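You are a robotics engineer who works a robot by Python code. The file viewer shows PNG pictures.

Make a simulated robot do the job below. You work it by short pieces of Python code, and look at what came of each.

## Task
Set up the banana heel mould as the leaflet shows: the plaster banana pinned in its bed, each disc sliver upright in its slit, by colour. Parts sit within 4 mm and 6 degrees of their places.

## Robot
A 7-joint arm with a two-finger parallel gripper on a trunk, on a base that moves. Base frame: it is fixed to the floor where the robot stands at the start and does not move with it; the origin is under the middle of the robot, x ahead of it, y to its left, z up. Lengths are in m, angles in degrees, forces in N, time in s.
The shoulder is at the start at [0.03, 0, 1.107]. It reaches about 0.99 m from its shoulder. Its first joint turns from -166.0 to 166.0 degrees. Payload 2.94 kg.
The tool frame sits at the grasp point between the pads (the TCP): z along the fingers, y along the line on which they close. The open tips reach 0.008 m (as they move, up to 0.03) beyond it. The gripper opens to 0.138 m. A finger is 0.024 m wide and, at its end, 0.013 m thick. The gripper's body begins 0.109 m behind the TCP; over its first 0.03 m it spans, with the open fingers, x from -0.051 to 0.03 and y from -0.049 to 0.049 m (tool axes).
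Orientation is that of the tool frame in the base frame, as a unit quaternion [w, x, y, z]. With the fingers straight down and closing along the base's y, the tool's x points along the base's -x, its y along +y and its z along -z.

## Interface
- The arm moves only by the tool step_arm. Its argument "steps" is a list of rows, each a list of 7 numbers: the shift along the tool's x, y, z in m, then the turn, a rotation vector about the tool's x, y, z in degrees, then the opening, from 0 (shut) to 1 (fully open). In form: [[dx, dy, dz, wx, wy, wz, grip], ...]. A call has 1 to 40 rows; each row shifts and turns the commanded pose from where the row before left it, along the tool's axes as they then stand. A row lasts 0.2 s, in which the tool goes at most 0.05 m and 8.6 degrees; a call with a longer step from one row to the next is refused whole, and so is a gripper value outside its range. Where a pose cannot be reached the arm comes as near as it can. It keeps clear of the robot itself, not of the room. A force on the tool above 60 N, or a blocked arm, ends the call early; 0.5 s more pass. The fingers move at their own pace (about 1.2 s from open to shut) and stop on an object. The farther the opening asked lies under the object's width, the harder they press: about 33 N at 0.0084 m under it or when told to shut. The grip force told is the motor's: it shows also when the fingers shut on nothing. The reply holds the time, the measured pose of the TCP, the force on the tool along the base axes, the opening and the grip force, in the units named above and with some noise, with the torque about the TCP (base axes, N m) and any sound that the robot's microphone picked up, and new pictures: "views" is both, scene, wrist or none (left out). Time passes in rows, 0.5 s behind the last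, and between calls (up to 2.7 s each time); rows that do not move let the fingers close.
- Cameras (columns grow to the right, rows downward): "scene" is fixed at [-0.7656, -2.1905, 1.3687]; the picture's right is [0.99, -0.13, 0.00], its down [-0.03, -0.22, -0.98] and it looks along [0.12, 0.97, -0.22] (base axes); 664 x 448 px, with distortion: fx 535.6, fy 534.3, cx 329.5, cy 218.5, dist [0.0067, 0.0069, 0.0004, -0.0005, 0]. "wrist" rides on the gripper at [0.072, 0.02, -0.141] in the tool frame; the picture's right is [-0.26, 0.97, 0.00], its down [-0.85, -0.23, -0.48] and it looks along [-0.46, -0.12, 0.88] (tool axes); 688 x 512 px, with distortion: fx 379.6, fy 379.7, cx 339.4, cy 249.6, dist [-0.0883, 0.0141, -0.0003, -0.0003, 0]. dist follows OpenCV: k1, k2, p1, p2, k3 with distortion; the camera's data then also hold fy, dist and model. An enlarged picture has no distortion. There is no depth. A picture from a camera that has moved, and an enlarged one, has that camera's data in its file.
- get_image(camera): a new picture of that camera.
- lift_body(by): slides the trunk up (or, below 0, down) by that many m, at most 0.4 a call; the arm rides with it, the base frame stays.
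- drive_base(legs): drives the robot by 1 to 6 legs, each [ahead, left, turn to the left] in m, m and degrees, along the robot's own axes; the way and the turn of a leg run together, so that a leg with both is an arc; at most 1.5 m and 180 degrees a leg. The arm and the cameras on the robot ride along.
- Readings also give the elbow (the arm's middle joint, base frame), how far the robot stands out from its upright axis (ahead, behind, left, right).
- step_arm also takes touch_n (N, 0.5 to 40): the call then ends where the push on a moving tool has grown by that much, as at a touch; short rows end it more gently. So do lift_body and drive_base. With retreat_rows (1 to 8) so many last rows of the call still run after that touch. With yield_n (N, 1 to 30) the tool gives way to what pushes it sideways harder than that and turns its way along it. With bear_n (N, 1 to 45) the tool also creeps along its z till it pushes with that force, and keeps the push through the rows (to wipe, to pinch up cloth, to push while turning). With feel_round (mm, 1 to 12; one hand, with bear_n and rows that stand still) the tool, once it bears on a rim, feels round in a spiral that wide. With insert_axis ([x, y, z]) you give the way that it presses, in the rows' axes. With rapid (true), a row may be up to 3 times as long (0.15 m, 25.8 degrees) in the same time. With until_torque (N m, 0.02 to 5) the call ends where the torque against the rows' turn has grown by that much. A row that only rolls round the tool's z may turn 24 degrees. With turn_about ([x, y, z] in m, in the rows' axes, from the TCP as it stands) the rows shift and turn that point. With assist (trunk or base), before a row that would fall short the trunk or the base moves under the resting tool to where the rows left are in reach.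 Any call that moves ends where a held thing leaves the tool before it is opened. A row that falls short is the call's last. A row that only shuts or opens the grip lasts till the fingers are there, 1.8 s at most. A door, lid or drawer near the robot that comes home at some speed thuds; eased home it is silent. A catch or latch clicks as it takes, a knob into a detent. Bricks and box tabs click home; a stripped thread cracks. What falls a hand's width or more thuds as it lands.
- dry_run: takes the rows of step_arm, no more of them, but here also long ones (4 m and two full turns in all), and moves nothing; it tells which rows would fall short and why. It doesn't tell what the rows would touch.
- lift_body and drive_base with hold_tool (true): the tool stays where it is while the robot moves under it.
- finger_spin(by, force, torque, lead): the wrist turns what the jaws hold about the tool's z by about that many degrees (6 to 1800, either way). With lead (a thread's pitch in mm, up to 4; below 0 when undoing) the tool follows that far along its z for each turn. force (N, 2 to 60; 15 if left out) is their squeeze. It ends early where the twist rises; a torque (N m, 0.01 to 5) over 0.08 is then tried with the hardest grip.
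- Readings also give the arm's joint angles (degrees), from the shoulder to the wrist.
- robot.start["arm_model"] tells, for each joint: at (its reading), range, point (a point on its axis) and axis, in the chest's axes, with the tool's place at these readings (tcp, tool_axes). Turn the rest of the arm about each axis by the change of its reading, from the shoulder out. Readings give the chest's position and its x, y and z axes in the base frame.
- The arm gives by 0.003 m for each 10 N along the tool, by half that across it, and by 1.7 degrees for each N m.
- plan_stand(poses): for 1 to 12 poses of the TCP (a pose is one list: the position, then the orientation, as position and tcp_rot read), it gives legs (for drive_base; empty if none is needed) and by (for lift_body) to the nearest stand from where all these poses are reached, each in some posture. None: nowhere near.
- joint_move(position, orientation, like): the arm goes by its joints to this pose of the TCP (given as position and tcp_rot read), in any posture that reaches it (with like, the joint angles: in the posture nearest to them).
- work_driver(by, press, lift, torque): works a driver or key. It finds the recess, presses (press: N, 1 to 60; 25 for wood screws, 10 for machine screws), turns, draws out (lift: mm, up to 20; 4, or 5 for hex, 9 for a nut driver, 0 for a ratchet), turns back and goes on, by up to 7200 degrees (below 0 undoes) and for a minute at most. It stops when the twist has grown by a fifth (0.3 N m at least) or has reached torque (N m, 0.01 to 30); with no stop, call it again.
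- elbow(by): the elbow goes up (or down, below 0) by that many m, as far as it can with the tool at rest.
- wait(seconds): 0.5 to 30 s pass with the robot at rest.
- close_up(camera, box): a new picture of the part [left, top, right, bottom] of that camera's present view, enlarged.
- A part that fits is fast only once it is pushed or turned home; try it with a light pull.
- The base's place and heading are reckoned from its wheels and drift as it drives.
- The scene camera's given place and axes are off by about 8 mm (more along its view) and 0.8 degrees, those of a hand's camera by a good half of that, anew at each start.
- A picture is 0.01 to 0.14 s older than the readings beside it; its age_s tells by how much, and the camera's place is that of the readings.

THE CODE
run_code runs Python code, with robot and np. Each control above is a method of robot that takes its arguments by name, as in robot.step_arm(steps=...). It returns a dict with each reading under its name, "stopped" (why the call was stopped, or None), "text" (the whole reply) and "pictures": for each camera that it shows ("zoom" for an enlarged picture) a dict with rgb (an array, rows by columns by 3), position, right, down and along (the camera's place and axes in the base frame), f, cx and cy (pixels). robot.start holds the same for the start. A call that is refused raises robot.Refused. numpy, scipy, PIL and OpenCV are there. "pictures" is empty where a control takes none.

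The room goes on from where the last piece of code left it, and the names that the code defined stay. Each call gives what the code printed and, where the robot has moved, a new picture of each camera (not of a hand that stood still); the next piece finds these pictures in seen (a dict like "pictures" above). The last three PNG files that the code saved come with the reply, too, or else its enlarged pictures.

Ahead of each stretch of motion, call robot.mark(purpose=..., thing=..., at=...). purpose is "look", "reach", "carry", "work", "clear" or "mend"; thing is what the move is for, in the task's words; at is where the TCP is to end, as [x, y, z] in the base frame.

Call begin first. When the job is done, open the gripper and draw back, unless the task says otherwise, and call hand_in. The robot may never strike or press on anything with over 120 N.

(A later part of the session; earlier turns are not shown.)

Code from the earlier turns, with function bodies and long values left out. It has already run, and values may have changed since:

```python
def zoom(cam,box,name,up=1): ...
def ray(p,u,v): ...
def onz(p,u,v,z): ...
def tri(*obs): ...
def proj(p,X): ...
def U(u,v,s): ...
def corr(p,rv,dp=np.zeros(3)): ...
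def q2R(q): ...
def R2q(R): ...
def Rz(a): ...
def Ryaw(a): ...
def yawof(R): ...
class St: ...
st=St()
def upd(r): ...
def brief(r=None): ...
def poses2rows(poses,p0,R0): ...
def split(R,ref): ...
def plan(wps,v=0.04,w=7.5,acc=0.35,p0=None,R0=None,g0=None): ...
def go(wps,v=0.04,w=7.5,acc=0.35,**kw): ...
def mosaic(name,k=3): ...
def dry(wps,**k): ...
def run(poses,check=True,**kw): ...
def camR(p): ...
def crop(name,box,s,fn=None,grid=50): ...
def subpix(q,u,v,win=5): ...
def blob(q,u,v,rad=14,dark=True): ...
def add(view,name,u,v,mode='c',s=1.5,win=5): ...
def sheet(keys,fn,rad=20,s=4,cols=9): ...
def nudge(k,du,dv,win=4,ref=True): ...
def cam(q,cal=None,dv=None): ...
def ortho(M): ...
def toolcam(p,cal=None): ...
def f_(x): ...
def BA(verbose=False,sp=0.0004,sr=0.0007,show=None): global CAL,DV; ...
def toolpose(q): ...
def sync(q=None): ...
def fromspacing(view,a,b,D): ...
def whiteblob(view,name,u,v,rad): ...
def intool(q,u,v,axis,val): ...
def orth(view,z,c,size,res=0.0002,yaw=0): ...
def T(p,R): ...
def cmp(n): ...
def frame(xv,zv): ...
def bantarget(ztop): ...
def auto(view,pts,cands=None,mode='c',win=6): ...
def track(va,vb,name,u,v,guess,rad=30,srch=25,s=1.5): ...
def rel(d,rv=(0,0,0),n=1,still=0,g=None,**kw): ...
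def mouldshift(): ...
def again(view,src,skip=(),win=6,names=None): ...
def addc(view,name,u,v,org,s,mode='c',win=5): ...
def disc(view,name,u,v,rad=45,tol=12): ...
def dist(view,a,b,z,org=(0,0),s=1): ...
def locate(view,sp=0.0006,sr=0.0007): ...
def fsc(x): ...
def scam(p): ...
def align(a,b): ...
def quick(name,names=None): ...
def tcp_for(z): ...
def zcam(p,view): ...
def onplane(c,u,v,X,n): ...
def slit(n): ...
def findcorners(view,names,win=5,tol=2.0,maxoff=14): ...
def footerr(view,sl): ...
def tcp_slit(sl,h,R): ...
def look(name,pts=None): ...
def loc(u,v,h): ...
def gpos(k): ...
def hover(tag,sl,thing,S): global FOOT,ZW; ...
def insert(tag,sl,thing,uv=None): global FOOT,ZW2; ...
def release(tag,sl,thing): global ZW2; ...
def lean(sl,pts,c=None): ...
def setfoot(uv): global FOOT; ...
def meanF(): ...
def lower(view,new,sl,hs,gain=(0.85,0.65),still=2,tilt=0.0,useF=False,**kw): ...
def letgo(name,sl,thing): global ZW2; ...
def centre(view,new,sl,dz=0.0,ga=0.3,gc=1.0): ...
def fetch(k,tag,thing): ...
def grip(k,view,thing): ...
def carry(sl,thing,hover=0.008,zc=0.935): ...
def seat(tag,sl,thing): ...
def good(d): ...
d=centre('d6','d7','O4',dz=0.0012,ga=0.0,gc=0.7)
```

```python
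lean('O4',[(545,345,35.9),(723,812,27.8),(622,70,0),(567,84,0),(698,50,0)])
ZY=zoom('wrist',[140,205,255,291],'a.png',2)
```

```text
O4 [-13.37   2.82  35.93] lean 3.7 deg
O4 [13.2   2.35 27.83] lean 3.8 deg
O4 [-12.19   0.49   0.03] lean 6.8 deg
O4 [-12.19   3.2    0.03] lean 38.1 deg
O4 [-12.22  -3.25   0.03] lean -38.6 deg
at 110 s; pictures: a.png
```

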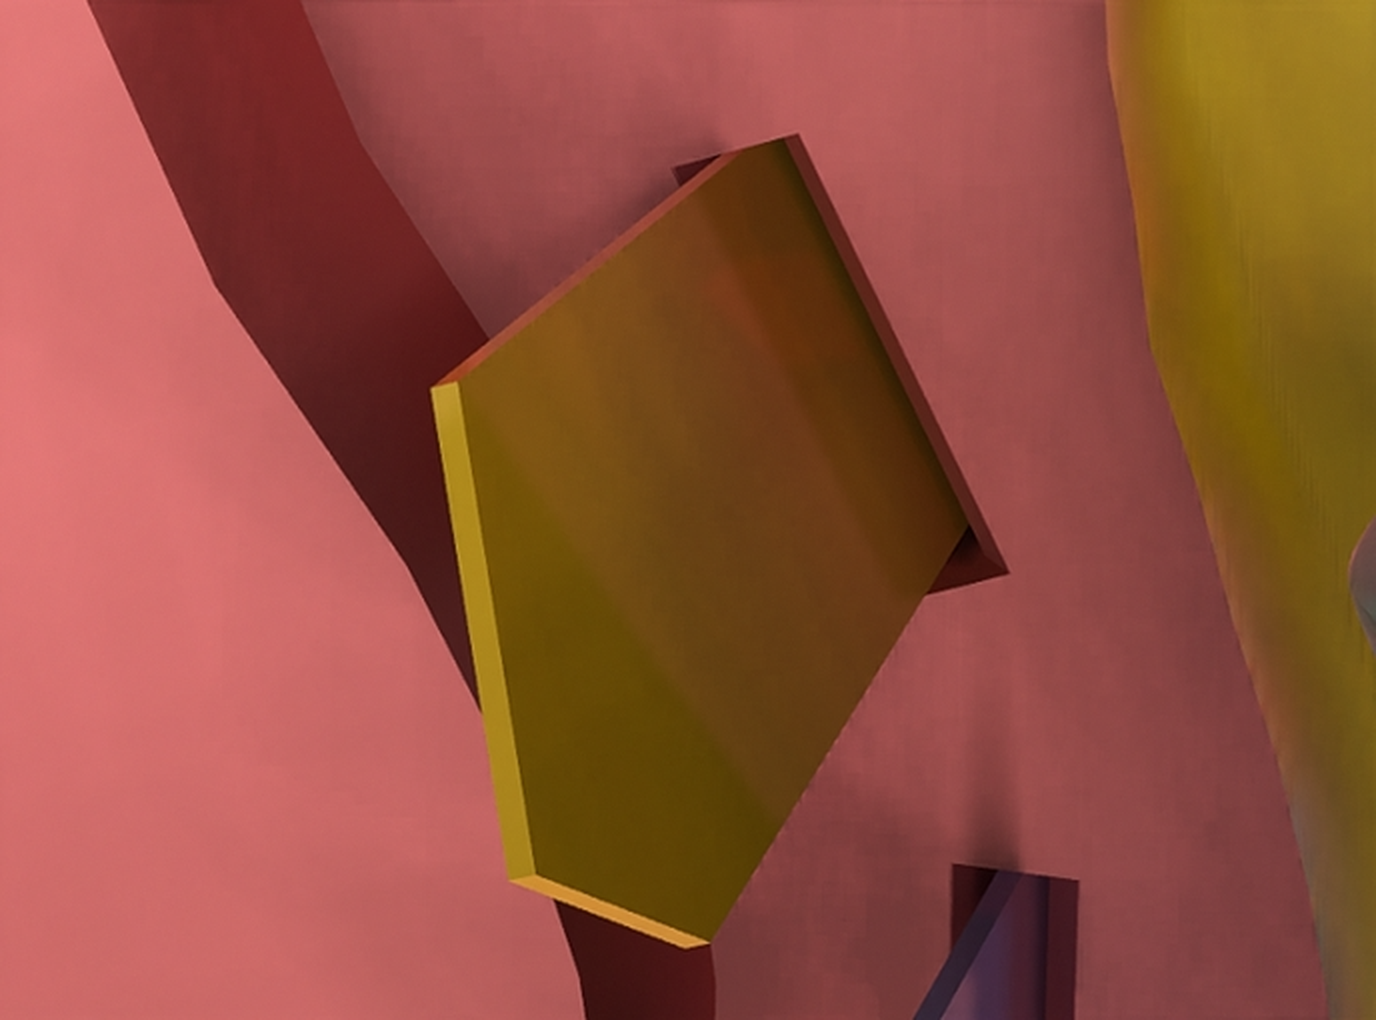

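```python
lean('I3',[(444,384,26.8),(522,877,37.7),(697,945,30.0),(672,167,0),(799,133,0)],zcam(ZY,'d8'))
sync('d8')
S=fetch('P','e','purple disc sliver')
hover('e','O3','purple disc sliver',S)
SP=zoom('scene',[490,190,590,257],'b.png',1.5)
```

```text
I3 [-13.87   2.73  26.83] lean 4.6 deg
I3 [ 3.73  3.66 37.73] lean 4.6 deg
I3 [12.67  2.89 30.03] lean 4.4 deg
I3 [-12.19   3.05   0.03] lean 36.7 deg
I3 [-12.16  -3.43   0.03] lean -40.2 deg
sync: pose [ 0.4146 -0.0543  0.8794] yaw 116.67 z [ 0.0017 -0.0063 -1.    ] off cmd mm [ 0.76 -0.06  0.89] off reading [ 0.31 -0.42  0.88]
t 112.2 pos [0.3798, -0.2108, 0.9019] yaw 92.51 z [ 0.0043 -0.0042 -1.    ] F [-0.8, -1.0, 0.7] T [-0.02, -0.01, -0.04] w 0.0281 gf 0.1 stop None
   q [71.6, 30.2, 48.6, 120.1, -33.1, 43.7, -94.5] chest [0.0004, -0.0, 1.1066]
   rows 11 err mm [-0.9941  1.5482  0.552 ] ["joints allow a turn about the tool's z of: [350.0, -100.0]"]
mosaic e1 pose spread [0. 0. 0.] 1.1102230246251565e-16 
e1 corners 11 offset [4.3 3.6]
locate e1 11 rms 0.60 dv [ 0.67 -0.76 -0.05] [-0.012 -0.005 -0.006] tool-cmd mm [0.13 1.87 1.03] [-0.08 -0.23  0.14]
sync: pose [ 0.3809 -0.2105  0.9024] yaw 92.58 z [ 0.004  -0.0013 -1.    ] off cmd mm [0.13 1.87 1.03] off reading [1.13 0.32 0.48]
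t 114.0 pos [0.3802, -0.2129, 0.877] yaw 92.43 z [-0.0071  0.0013 -1.    ] F [-0.7, 0.5, 0.2] T [-0.02, 0.0, 0.0] w 0.001 gf 28.2 stop None
   q [68.8, 33.2, 45.2, 120.2, -36.2, 41.4, -92.1] chest [0.0003, -0.0, 1.1066]
   rows 5 err mm [-0.6203 -0.9256 -1.848 ] ['mean force: [0.14, -0.17, 0.14]', "joints allow a turn about the tool's z of: [350.0, -100.0]"]
mosaic e2 pose spread [0. 0. 0.] 2.220446049250313e-16 
e2 corners 10 offset [6.6 3.7]
locate e2 10 rms 0.62 dv [ 0.79 -0.74  0.15] [-0.012 -0.005 -0.032] tool-cmd mm [-0.23 -0.42 -1.43] [0.04 0.42 0.02]
slot centre in tool [-0.      0.0001  0.0473]
sync: pose [ 0.3806 -0.2124  0.8774] yaw 92.53 z [-0.0053 -0.     -1.    ] off cmd mm [-0.23 -0.42 -1.43] off reading [0.39 0.51 0.42]
t 117.1 pos [0.3996, -0.0106, 0.8929] yaw 100.14 z [ 0.0023  0.0059 -1.    ] F [0.2, 0.1, -0.3] T [0.0, 0.0, -0.02] w 0.001 gf 28.0 stop None
   q [46.4, 27.4, 51.2, 127.8, -34.0, 39.2, -71.1] chest [0.0003, -0.0001, 1.1067]
   rows 14 err mm [-0.4217 -0.1336  0.6642] ["joints allow a turn about the tool's z of: [330.0, -130.0]"]
mosaic e3 pose spread [0. 0. 0.] 3.3306690738754696e-16 
e3 corners 12 offset [ 2.2 -0.1]
locate e3 12 rms 0.31 dv [ 0.68  0.29 -0.57] [-0.007  0.    -0.002] tool-cmd mm [ 0.14 -0.81  0.87] [ 0.44 -0.27 -0.4 ]
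foot vs slit: along -0.44 across 0.33 height 7.87 mm; yaw -0.40; lean along -0.39 across -0.35
foot corner expected at [694.8174 602.5297]
at 117 s; pictures: scene, wrist, a.png, b.png
```

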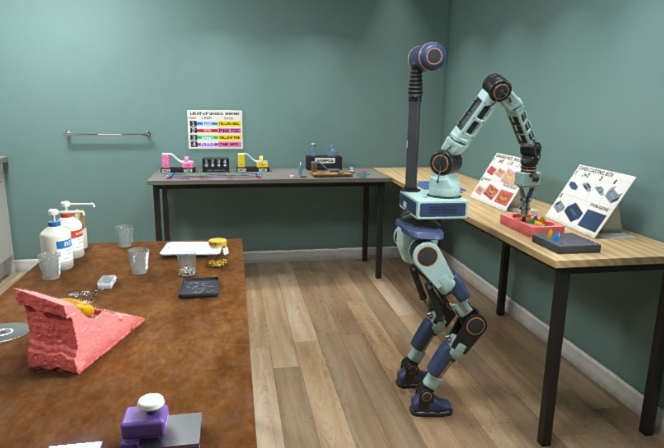

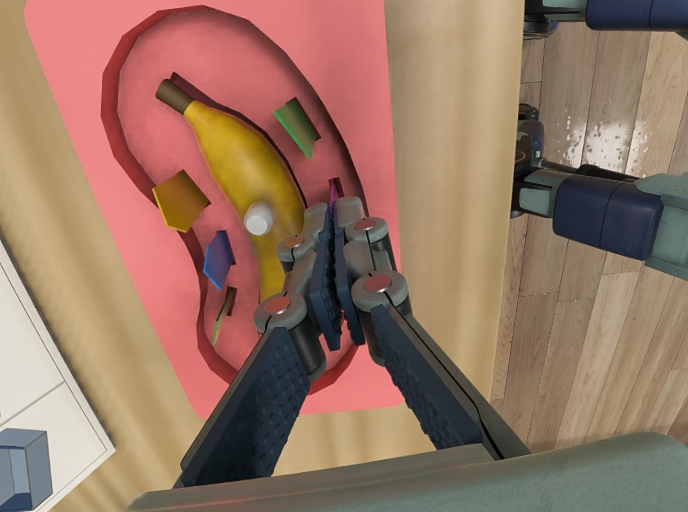

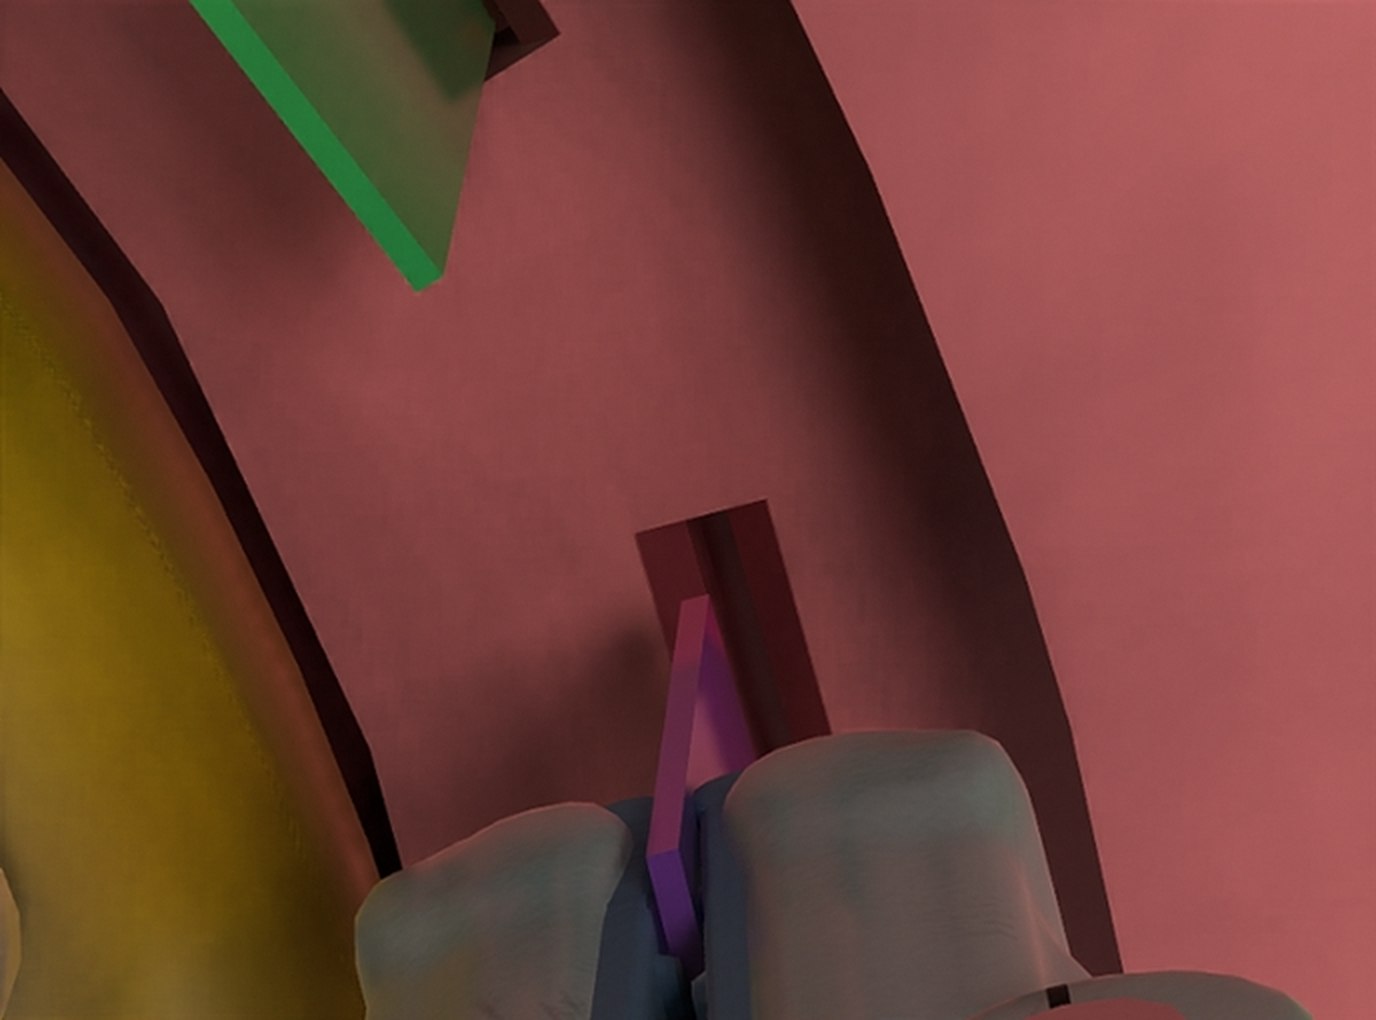

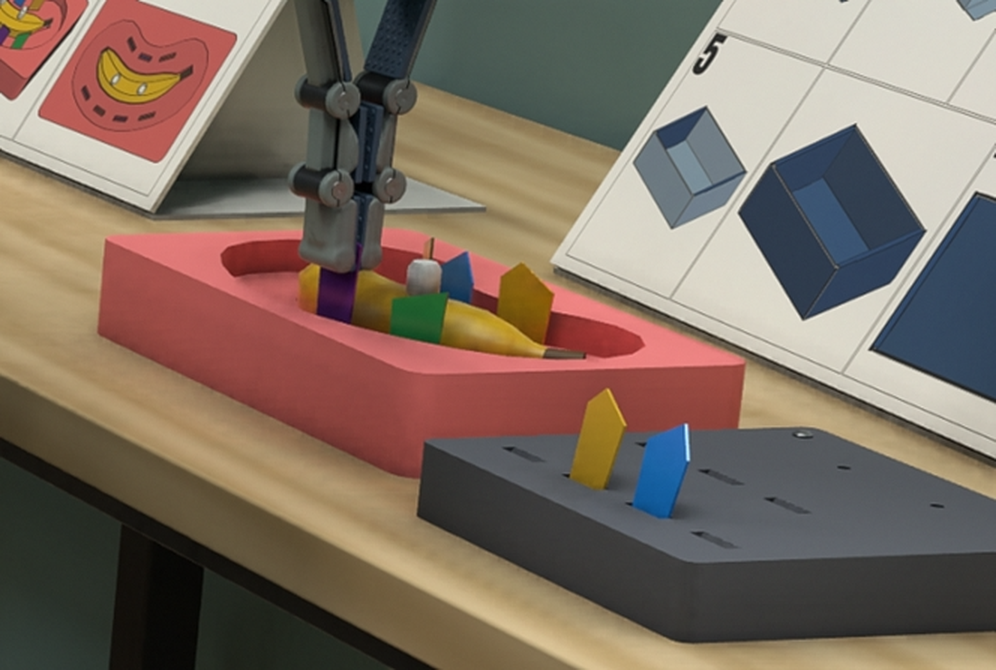

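```python
setfoot((695,598))
def seat(tag,sl,thing):
    global d
    robot.mark(purpose='work',thing=thing,at=list(map(float,tcp_slit(sl,-0.01,st.cR))))
    d=lower(tag+'3',tag+'4',sl,[0.003,-0.001,-0.004,-0.0065,-0.0085,-0.0094],gain=(0.85,0.65),touch_n=5)
    if good(d): letgo(tag+'5',sl,thing)
    else: print('not yet');zoom('wrist',[275,135,390,221],'a.png',1)
seat('e','O3','purple disc sliver')
```

```text
FOOT [0.0001 0.0007 0.0571]
foot vs slit: along -0.64 across 0.27 height 7.87 mm; yaw -0.40; lean along -0.39 across -0.35
sync: pose [ 0.4002 -0.0113  0.8931] yaw 100.09 z [ 0.0047  0.0077 -1.    ] off cmd mm [ 0.14 -0.81  0.87] off reading [ 0.56 -0.68  0.21]
t 118.9 pos [0.3987, -0.0111, 0.8757] yaw 100.14 z [ 0.0023  0.0059 -1.    ] F [-0.6, 0.1, 0.2] T [-0.01, 0.02, 0.02] w 0.001 gf 28.4 stop None
   q [43.8, 29.4, 48.2, 128.3, -36.9, 36.9, -68.5] chest [0.0003, -0.0, 1.1067]
   rows 8 err mm [-1.1357 -0.1974 -0.1379] ['mean force: [-0.06, -0.44, 0.37]', "joints allow a turn about the tool's z of: [330.0, -130.0]"]
mosaic e4 pose spread [0. 0. 0.] 3.3306690738754696e-16 
e4 corners 16 offset [3.  0.5]
locate e4 16 rms 0.54 dv [ 0.29 -0.38  0.6 ] [-0.006 -0.009 -0.004] tool-cmd mm [-0.17  0.02 -0.16] [-0.14  0.12  0.01]
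foot vs slit: along -0.27 across -0.29 height -9.56 mm; yaw -0.39; lean along -0.27 across -0.21
t 119.7 pos [0.3986, -0.0111, 0.8759] yaw 100.14 z [ 0.0023  0.0059 -1.    ] F [-0.7, 0.0, 0.0] T [0.01, 0.02, 0.0] w 0.02 gf 0.0 stop None
   q [43.8, 29.4, 48.3, 128.3, -36.9, 36.9, -68.6] chest [0.0003, -0.0, 1.1067]
   rows 1 err mm [-1.2357 -0.1974  0.0621] ['mean force: [-0.18, 0.38, -0.04]', "joints allow a turn about the tool's z of: [330.0, -130.0]"]
mosaic e5 pose spread [0. 0. 0.] 3.3306690738754696e-16 
e5 corners 22 offset [3.2 0.2]
locate e5 22 rms 0.37 dv [ 0.35 -0.34  0.61] [-0.002  0.001 -0.013] tool-cmd mm [-0.21  0.08  0.06] [-0.13  0.12  0.  ]
foot vs slit: along -0.20 across -0.32 height -9.34 mm; yaw -0.39; lean along -0.28 across -0.20
at 120 s; pictures: scene, wrist, a.png
```

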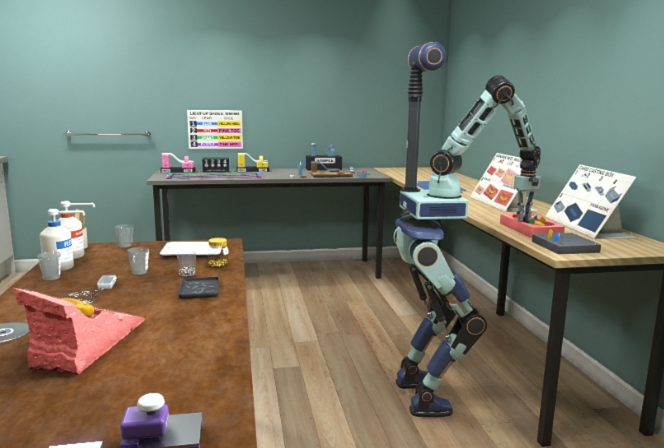

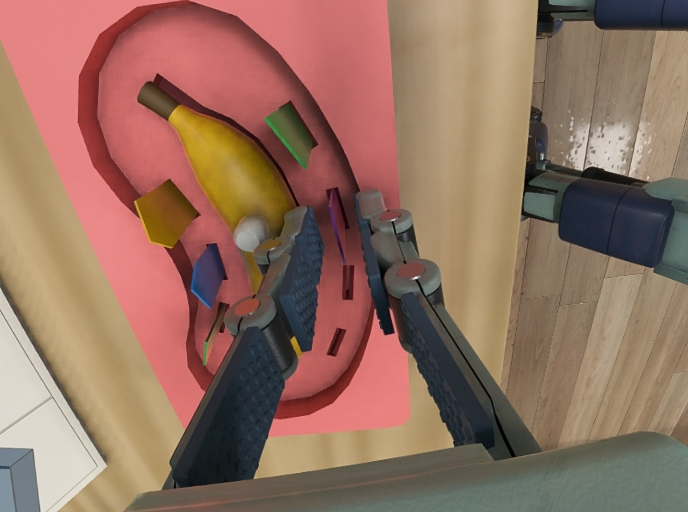

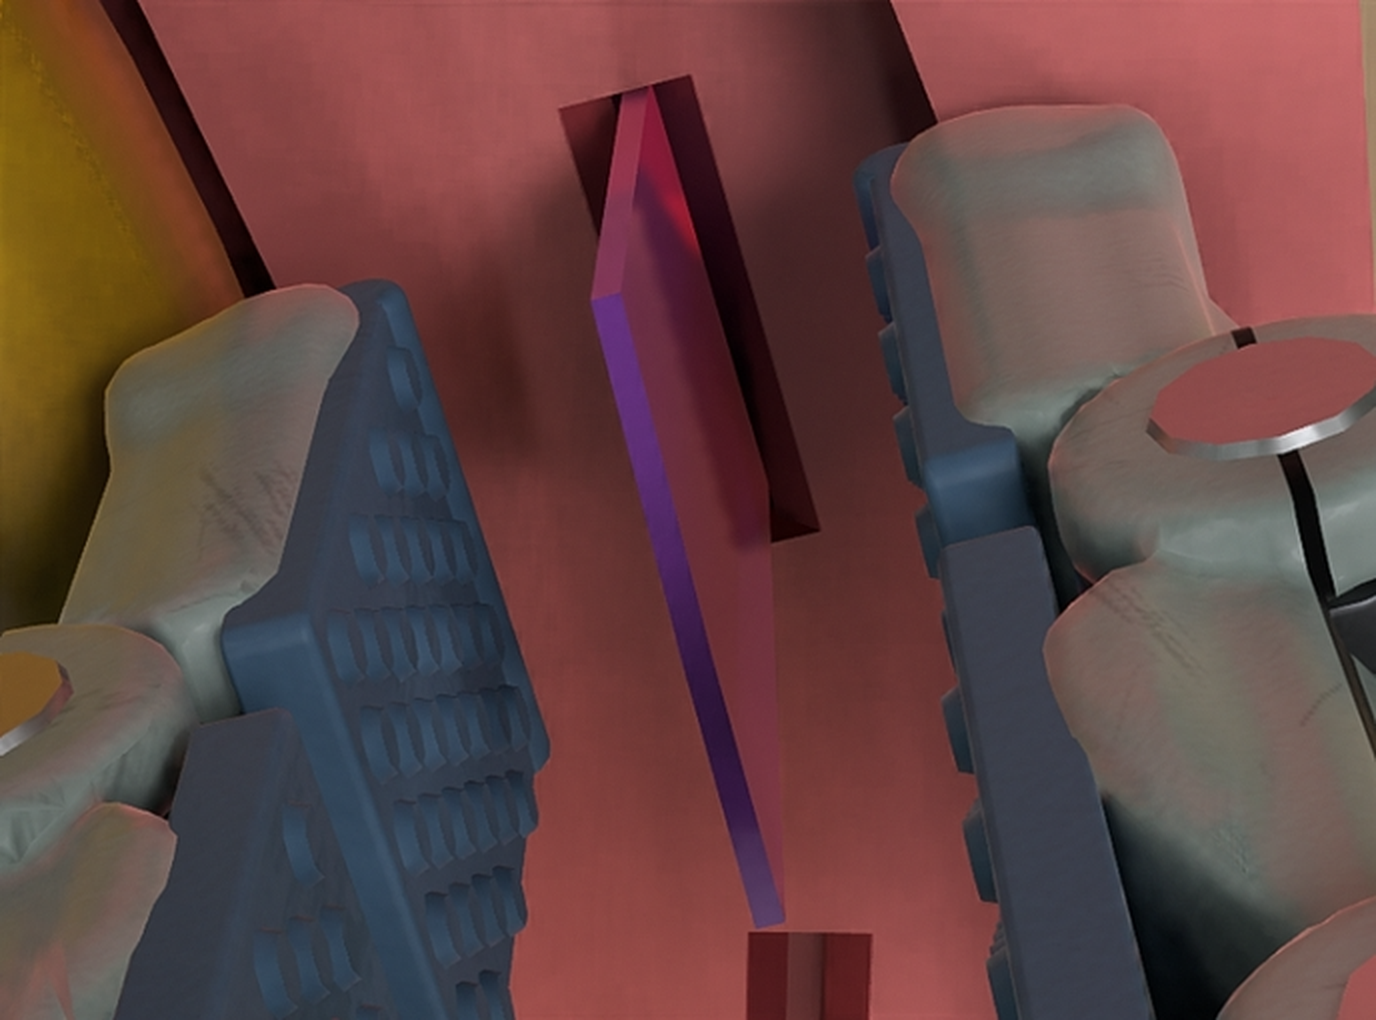

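```python
lean('O3',[(606,297,29.8),(770,924,36.6),(634,90,0)])
sync('e5')
S=fetch('Y1','f','yellow disc sliver')
hover('f','O2','yellow disc sliver',S)
```

```text
O3 [-14.03  -0.32  29.83] lean -0.5 deg
O3 [12.12 -0.07 36.63] lean -0.1 deg
O3 [-12.14  -0.55   0.03] lean -7.6 deg
sync: pose [ 0.3996 -0.0108  0.8759] yaw 100.10 z [ 0.0026  0.0054 -1.    ] off cmd mm [-0.21  0.08  0.06] off reading [ 1.02  0.27 -0.  ]
t 122.7 pos [0.3833, -0.2572, 0.901] yaw 92.75 z [-0.0027 -0.0057 -1.    ] F [-0.7, 0.3, -0.8] T [0.0, -0.01, 0.01] w 0.0264 gf 0.1 stop None
   q [73.9, 33.6, 47.2, 114.4, -34.4, 46.8, -99.5] chest [0.0011, -0.0003, 1.1058]
   rows 13 err mm [ 0.6723 -0.8528 -0.348 ] ["joints allow a turn about the tool's z of: [350.0, -100.0]"]
mosaic f1 pose spread [0. 0. 0.] 2.220446049250313e-16 
f1 corners 12 offset [5.5 2.8]
locate f1 12 rms 0.56 dv [ 0.84 -0.64 -0.12] [-0.004 -0.    -0.013] tool-cmd mm [ 1.03 -1.03  0.26] [-0.31  0.11  0.38]
sync: pose [ 0.3837 -0.2574  0.9016] yaw 92.83 z [-0.0019 -0.0055 -1.    ] off cmd mm [ 1.03 -1.03  0.26] off reading [ 0.36 -0.18  0.61]
t 124.5 pos [0.3825, -0.2566, 0.8774] yaw 92.43 z [ 0. -0. -1.] F [0.1, -0.3, 1.2] T [0.01, 0.04, 0.02] w 0.0013 gf 27.8 stop None
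   q [72.3, 35.9, 44.8, 115.1, -36.6, 43.9, -97.8] chest [0.001, -0.0004, 1.1058]
   rows 5 err mm [-0.3339 -0.0461 -1.448 ] ['mean force: [-0.23, -0.2, 0.67]', "joints allow a turn about the tool's z of: [350.0, -100.0]"]
mosaic f2 pose spread [0. 0. 0.] 2.220446049250313e-16 
f2 corners 6 offset [ 0.7 -0.2]
locate f2 6 rms 0.72 dv [ 0.13  0.1  -0.44] [-0.002  0.001  0.025] tool-cmd mm [ 0.38 -0.34 -0.39] [ 0.16 -0.19 -0.26]
slot centre in tool [-0.0006  0.0013  0.0484]
sync: pose [ 0.3832 -0.2569  0.8785] yaw 92.38 z [ 0.0023  0.     -1.    ] off cmd mm [ 0.38 -0.34 -0.39] off reading [ 0.71 -0.29  1.06]
t 128.0 pos [0.3981, 0.0361, 0.8938] yaw 84.41 z [-0.0013  0.0015 -1.    ] F [0.3, 0.2, -0.2] T [0.01, 0.03, 0.01] w 0.0013 gf 28.8 stop None
   q [37.2, 26.1, 48.8, 127.7, -31.6, 38.8, -50.3] chest [0.0, -0.0001, 1.1063]
   rows 16 err mm [0.0809 0.772  0.5126] ["joints allow a turn about the tool's z of: [310.0, -150.0]"]
mosaic f3 pose spread [0. 0. 0.] 1.1102230246251565e-16 
f3 corners 14 offset [-0.7  2.3]
locate f3 14 rms 0.35 dv [-0.3  -0.42  0.08] [-0.008  0.013 -0.049] tool-cmd mm [-0.35 -0.37  0.84] [0.24 0.01 0.13]
foot vs slit: along -0.16 across -0.35 height 7.84 mm; yaw 0.13; lean along -0.23 across 0.03
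foot corner expected at [698.2406 606.1936]
at 128 s; pictures: scene, wrist, a.png
```

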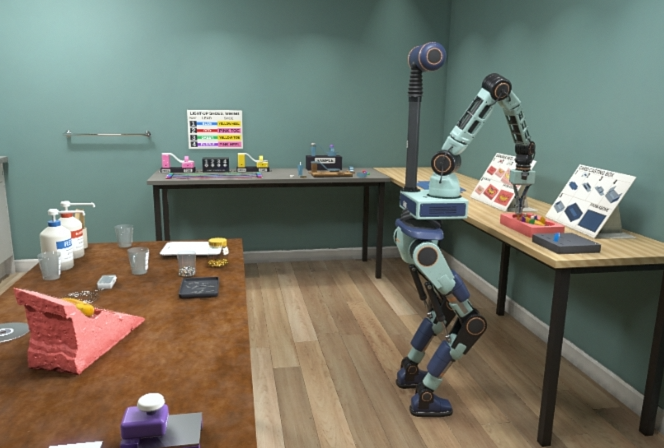

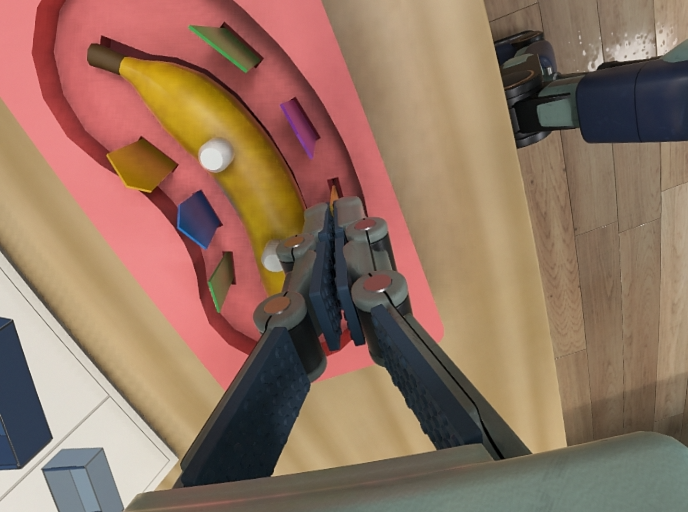

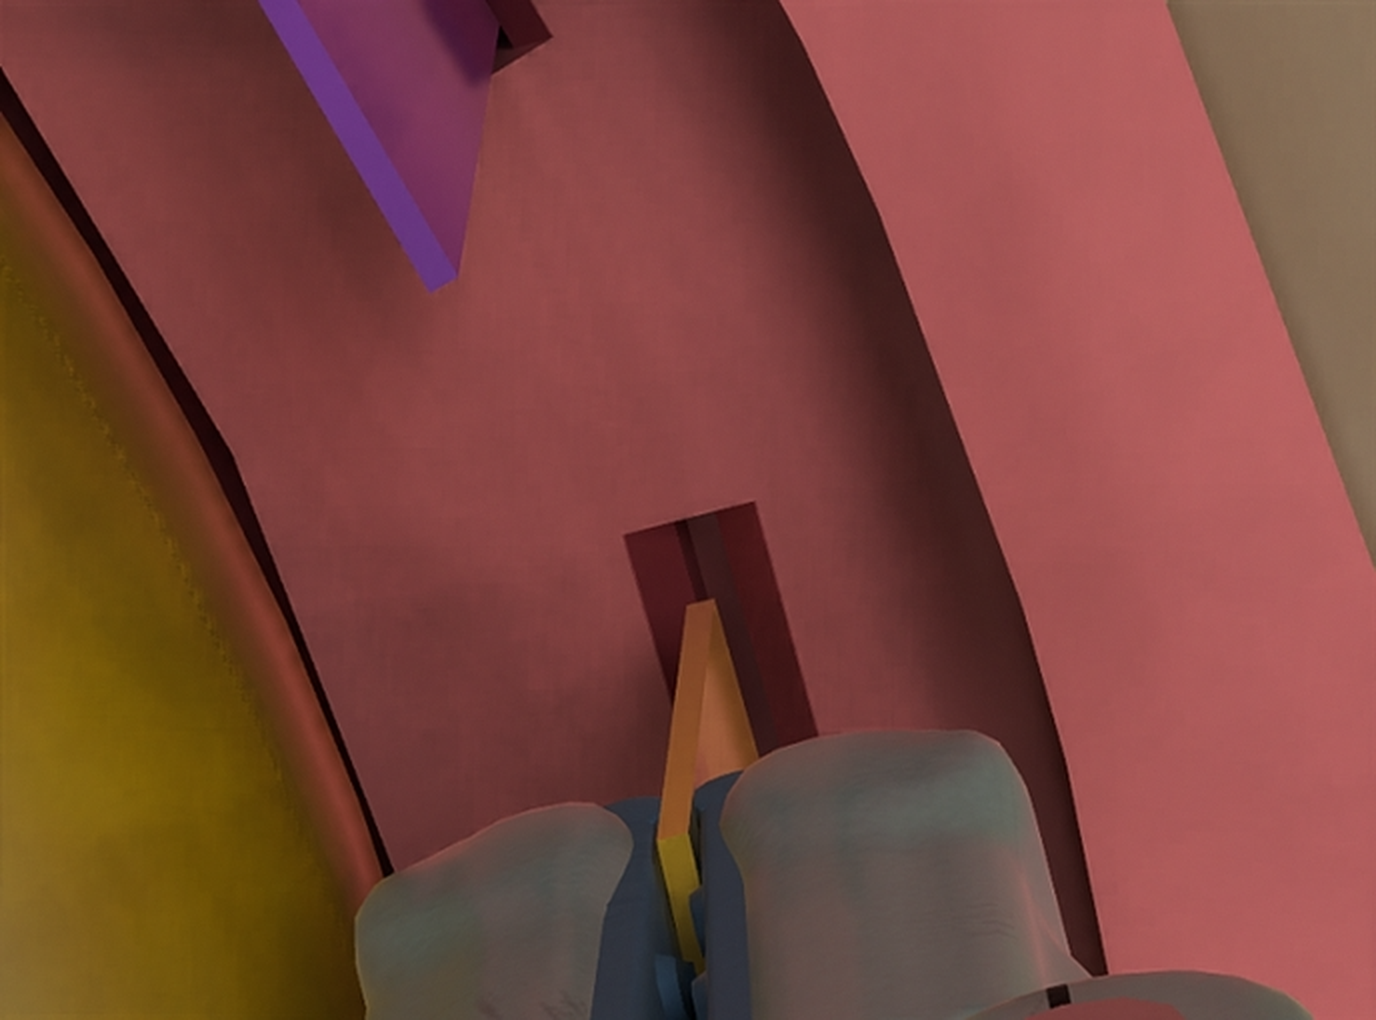

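```python
setfoot((700,602))
seat('f','O2','yellow disc sliver')
```

```text
FOOT [-0.0005  0.0007  0.0582]
foot vs slit: along -0.33 across -0.48 height 7.84 mm; yaw 0.13; lean along -0.23 across 0.03
sync: pose [0.3977 0.035  0.8941] yaw 84.57 z [-0.0002  0.0041 -1.    ] off cmd mm [-0.35 -0.37  0.84] off reading [-0.43 -1.14  0.33]
t 129.7 pos [0.3972, 0.034, 0.8765] yaw 84.41 z [ 0.  0. -1.] F [1.0, -0.6, 3.7] T [-0.04, -0.05, 0.01] w 0.0013 gf 28.6 stop None
   q [35.3, 28.7, 47.0, 128.3, -35.7, 36.8, -46.7] chest [-0.0003, -0.0001, 1.1066]
   rows 8 err mm [-0.901  -1.1467 -0.3844] ['mean force: [0.53, -0.33, 3.12]', "joints allow a turn about the tool's z of: [310.0, -150.0]"]
mosaic f4 pose spread [0. 0. 0.] 3.3306690738754696e-16 
f4 corners 15 offset [ 2.4 -4.3]
locate f4 15 rms 0.46 dv [0.71 0.36 0.55] [ 0.001 -0.002  0.018] tool-cmd mm [-0.72  0.7  -0.04] [-0.16 -0.08 -0.01]
foot vs slit: along 0.37 across -0.76 height -9.45 mm; yaw 0.11; lean along -0.09 across -0.06
not yet
at 130 s; pictures: scene, wrist, a.png
```

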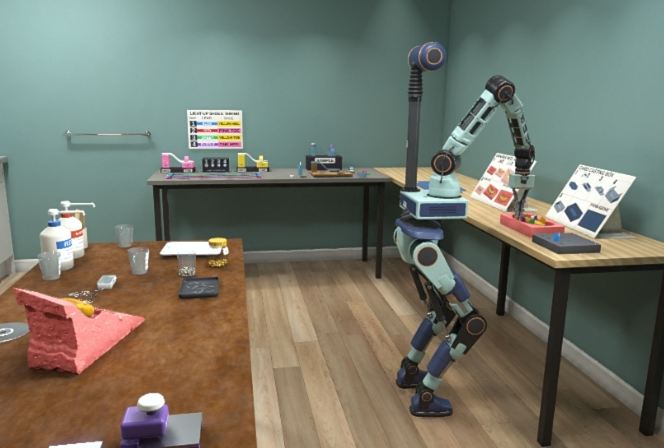

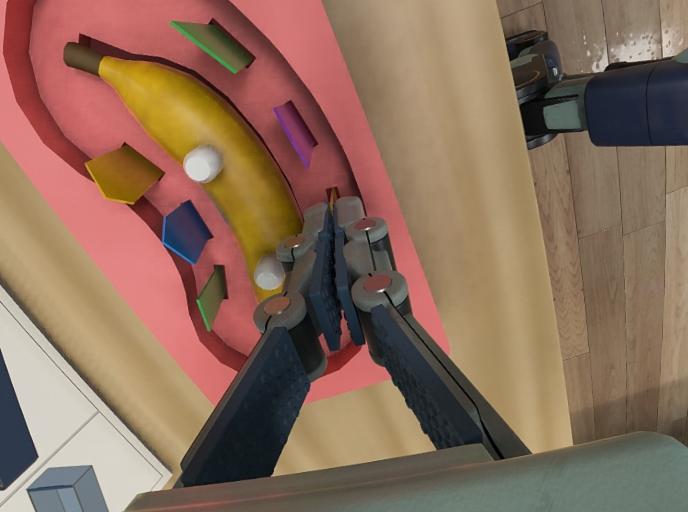

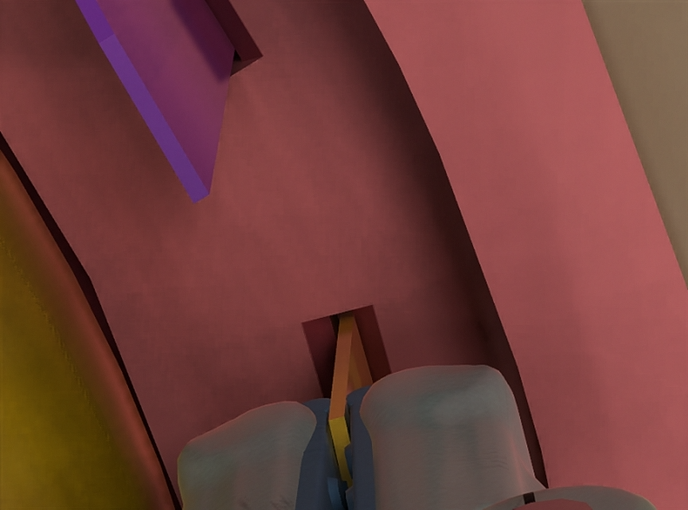

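```python
d=centre('f4','f5','O2',dz=0.0012,ga=0.0,gc=0.9)
if good(d): letgo('f6','O2','yellow disc sliver')
else: zoom('wrist',[275,135,390,221],'a.png',1)
```

```text
foot vs slit: along 0.37 across -0.76 height -9.45 mm; yaw 0.11; lean along -0.09 across -0.06
t 130.4 pos [0.3972, 0.034, 0.8765] yaw 84.41 z [-0.0013  0.0015 -1.    ] F [-0.1, -0.3, 0.4] T [-0.03, -0.03, 0.02] w 0.0013 gf 28.4 stop None
   q [35.4, 28.7, 47.0, 128.3, -35.6, 36.8, -46.8] chest [-0.0001, -0.0001, 1.1065]
   rows 3 err mm [-1.5816 -1.0805 -1.5844] ['mean force: [0.6, 0.2, 0.48]', "joints allow a turn about the tool's z of: [310.0, -150.0]"]
mosaic f5 pose spread [0. 0. 0.] 2.220446049250313e-16 
f5 corners 15 offset [ 2.1 -4.8]
locate f5 15 rms 0.46 dv [0.7  0.45 0.58] [ 0.002 -0.002  0.02 ] tool-cmd mm [-1.38  0.74 -1.19] [-0.12 -0.04 -0.03]
foot vs slit: along 0.38 across -0.77 height -9.39 mm; yaw 0.10; lean along -0.12 across -0.02
at 130 s; pictures: scene, wrist, a.png
```

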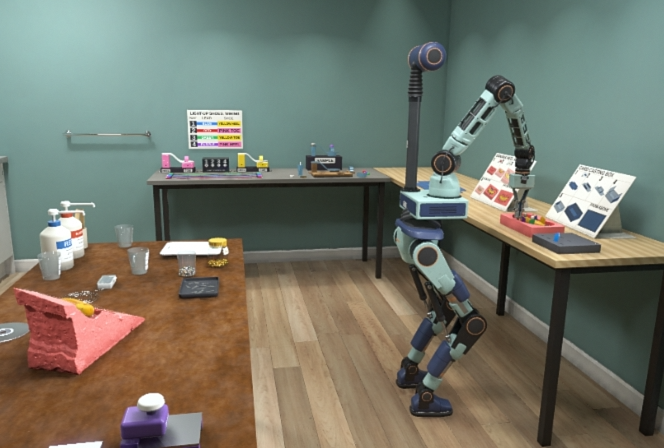

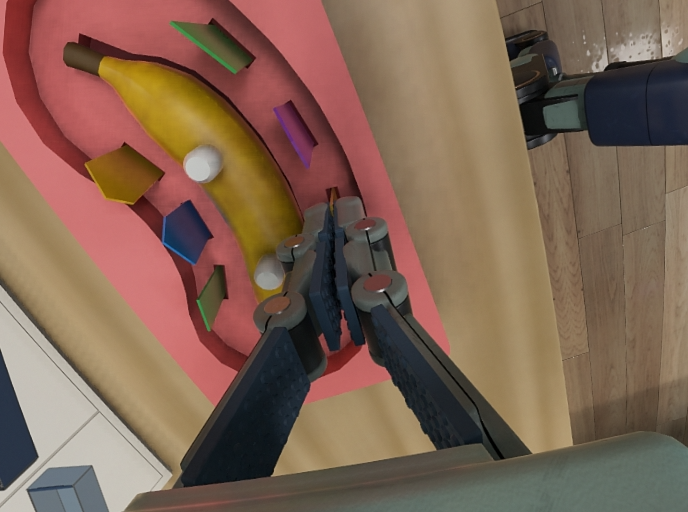

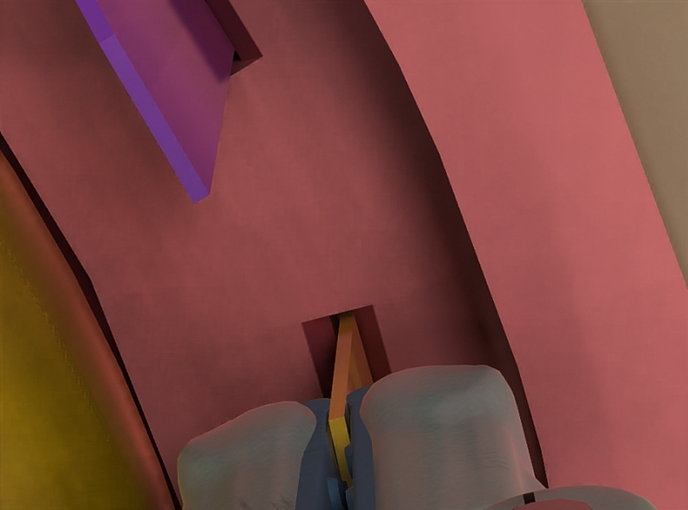

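```python
d=centre('f5','f6','O2',dz=0.0,ga=0.0,gc=1.1)
if good(d): letgo('f7','O2','yellow disc sliver')
else: zoom('wrist',[275,135,390,221],'a.png',1)
```

```text
foot vs slit: along 0.38 across -0.77 height -9.39 mm; yaw 0.10; lean along -0.12 across -0.02
t 131.1 pos [0.3991, 0.0365, 0.8756] yaw 84.41 z [-0.0028  0.0001 -1.    ] F [-0.2, -1.9, -0.2] T [-0.07, 0.02, 0.01] w 0.0013 gf 28.5 stop None
   q [35.1, 28.9, 46.9, 127.9, -35.6, 37.2, -46.7] chest [-0.0002, -0.0002, 1.1066]
   rows 3 err mm [-0.5248  1.5015 -2.4844] ['mean force: [-1.27, -1.55, 0.03]', "joints allow a turn about the tool's z of: [310.0, -150.0]"]
mosaic f6 pose spread [0. 0. 0.] 3.3306690738754696e-16 
f6 corners 15 offset [-5.4 -2.1]
locate f6 15 rms 0.52 dv [-0.65  0.57  0.29] [-0.012  0.017  0.085] tool-cmd mm [-1.04  0.88 -1.12] [-0.11  0.07 -0.03]
foot vs slit: along 0.55 across 0.28 height -9.32 mm; yaw 0.10; lean along -0.12 across 0.09
at 131 s; pictures: scene, wrist, a.png
```

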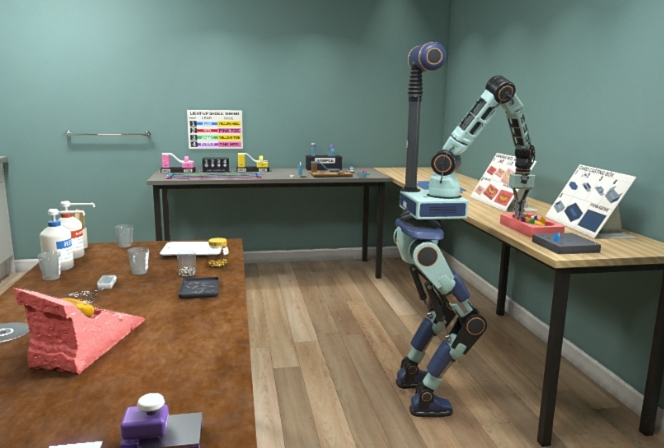

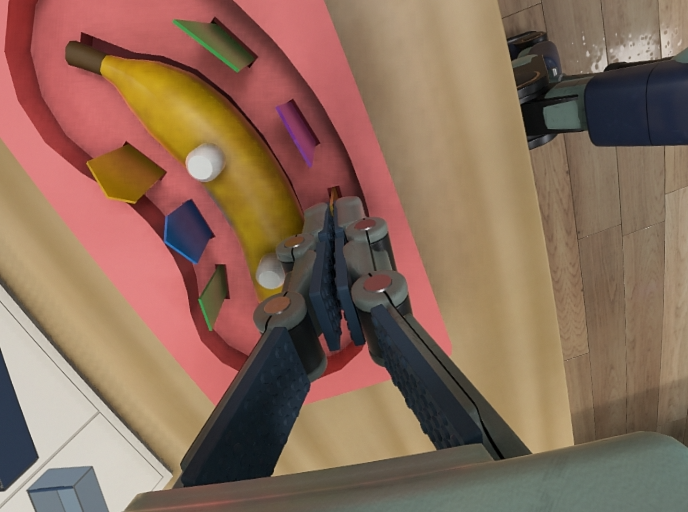

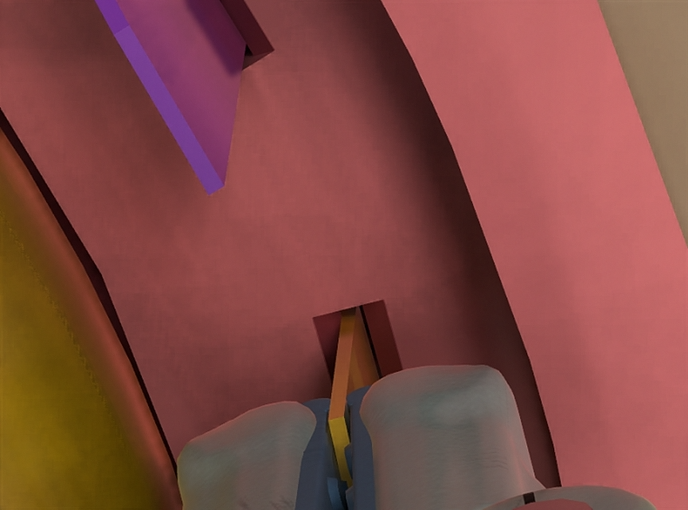

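```python
d=centre('f6','f7','O2',dz=0.0,ga=0.8,gc=1.2)
if good(d): letgo('f8','O2','yellow disc sliver')
else: zoom('wrist',[275,135,390,221],'a.png',1)
```

```text
foot vs slit: along 0.55 across 0.28 height -9.32 mm; yaw 0.10; lean along -0.12 across 0.09
t 131.8 pos [0.3991, 0.0364, 0.8756] yaw 84.41 z [-0.0013  0.0015 -1.    ] F [-0.6, -0.7, 0.2] T [-0.03, 0.03, 0.03] w 0.0013 gf 28.7 stop None
   q [35.2, 28.8, 46.9, 128.0, -35.6, 37.0, -46.8] chest [-0.0001, -0.0001, 1.1066]
   rows 3 err mm [-0.146   1.8046 -2.4844] ['mean force: [-0.25, -0.72, -0.22]', "joints allow a turn about the tool's z of: [310.0, -150.0]"]
mosaic f7 pose spread [0. 0. 0.] 3.3306690738754696e-16 
f7 corners 14 offset [-5.3 -1.8]
locate f7 14 rms 0.57 dv [-0.63  0.51  0.21] [-0.013  0.015  0.093] tool-cmd mm [-0.68  1.17 -1.14] [-0.01 -0.01 -0.  ]
foot vs slit: along 0.54 across 0.34 height -9.34 mm; yaw 0.12; lean along -0.22 across 0.03
t 132.4 pos [0.3992, 0.0365, 0.8757] yaw 84.41 z [-0.0013  0.0015 -1.    ] F [-0.5, 0.5, 0.1] T [0.02, 0.02, 0.0] w 0.0201 gf 0.1 stop None
   q [35.2, 28.8, 46.9, 128.0, -35.6, 37.0, -46.8] chest [-0.0001, -0.0001, 1.1066]
   rows 1 err mm [-0.046   1.9046 -2.3844] ['mean force: [-0.05, 0.01, -0.01]', "joints allow a turn about the tool's z of: [310.0, -150.0]"]
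mosaic f8 pose spread [0. 0. 0.] 3.3306690738754696e-16 
f8 corners 20 offset [-5.2 -1.9]
locate f8 20 rms 0.51 dv [-0.65  0.55  0.27] [-0.019  0.012  0.107] tool-cmd mm [-0.59  1.29 -1.08] [-0.02 -0.02  0.02]
foot vs slit: along 0.67 across 0.44 height -9.28 mm; yaw 0.15; lean along -0.22 across 0.01
at 132 s; pictures: scene, wrist, a.png
```

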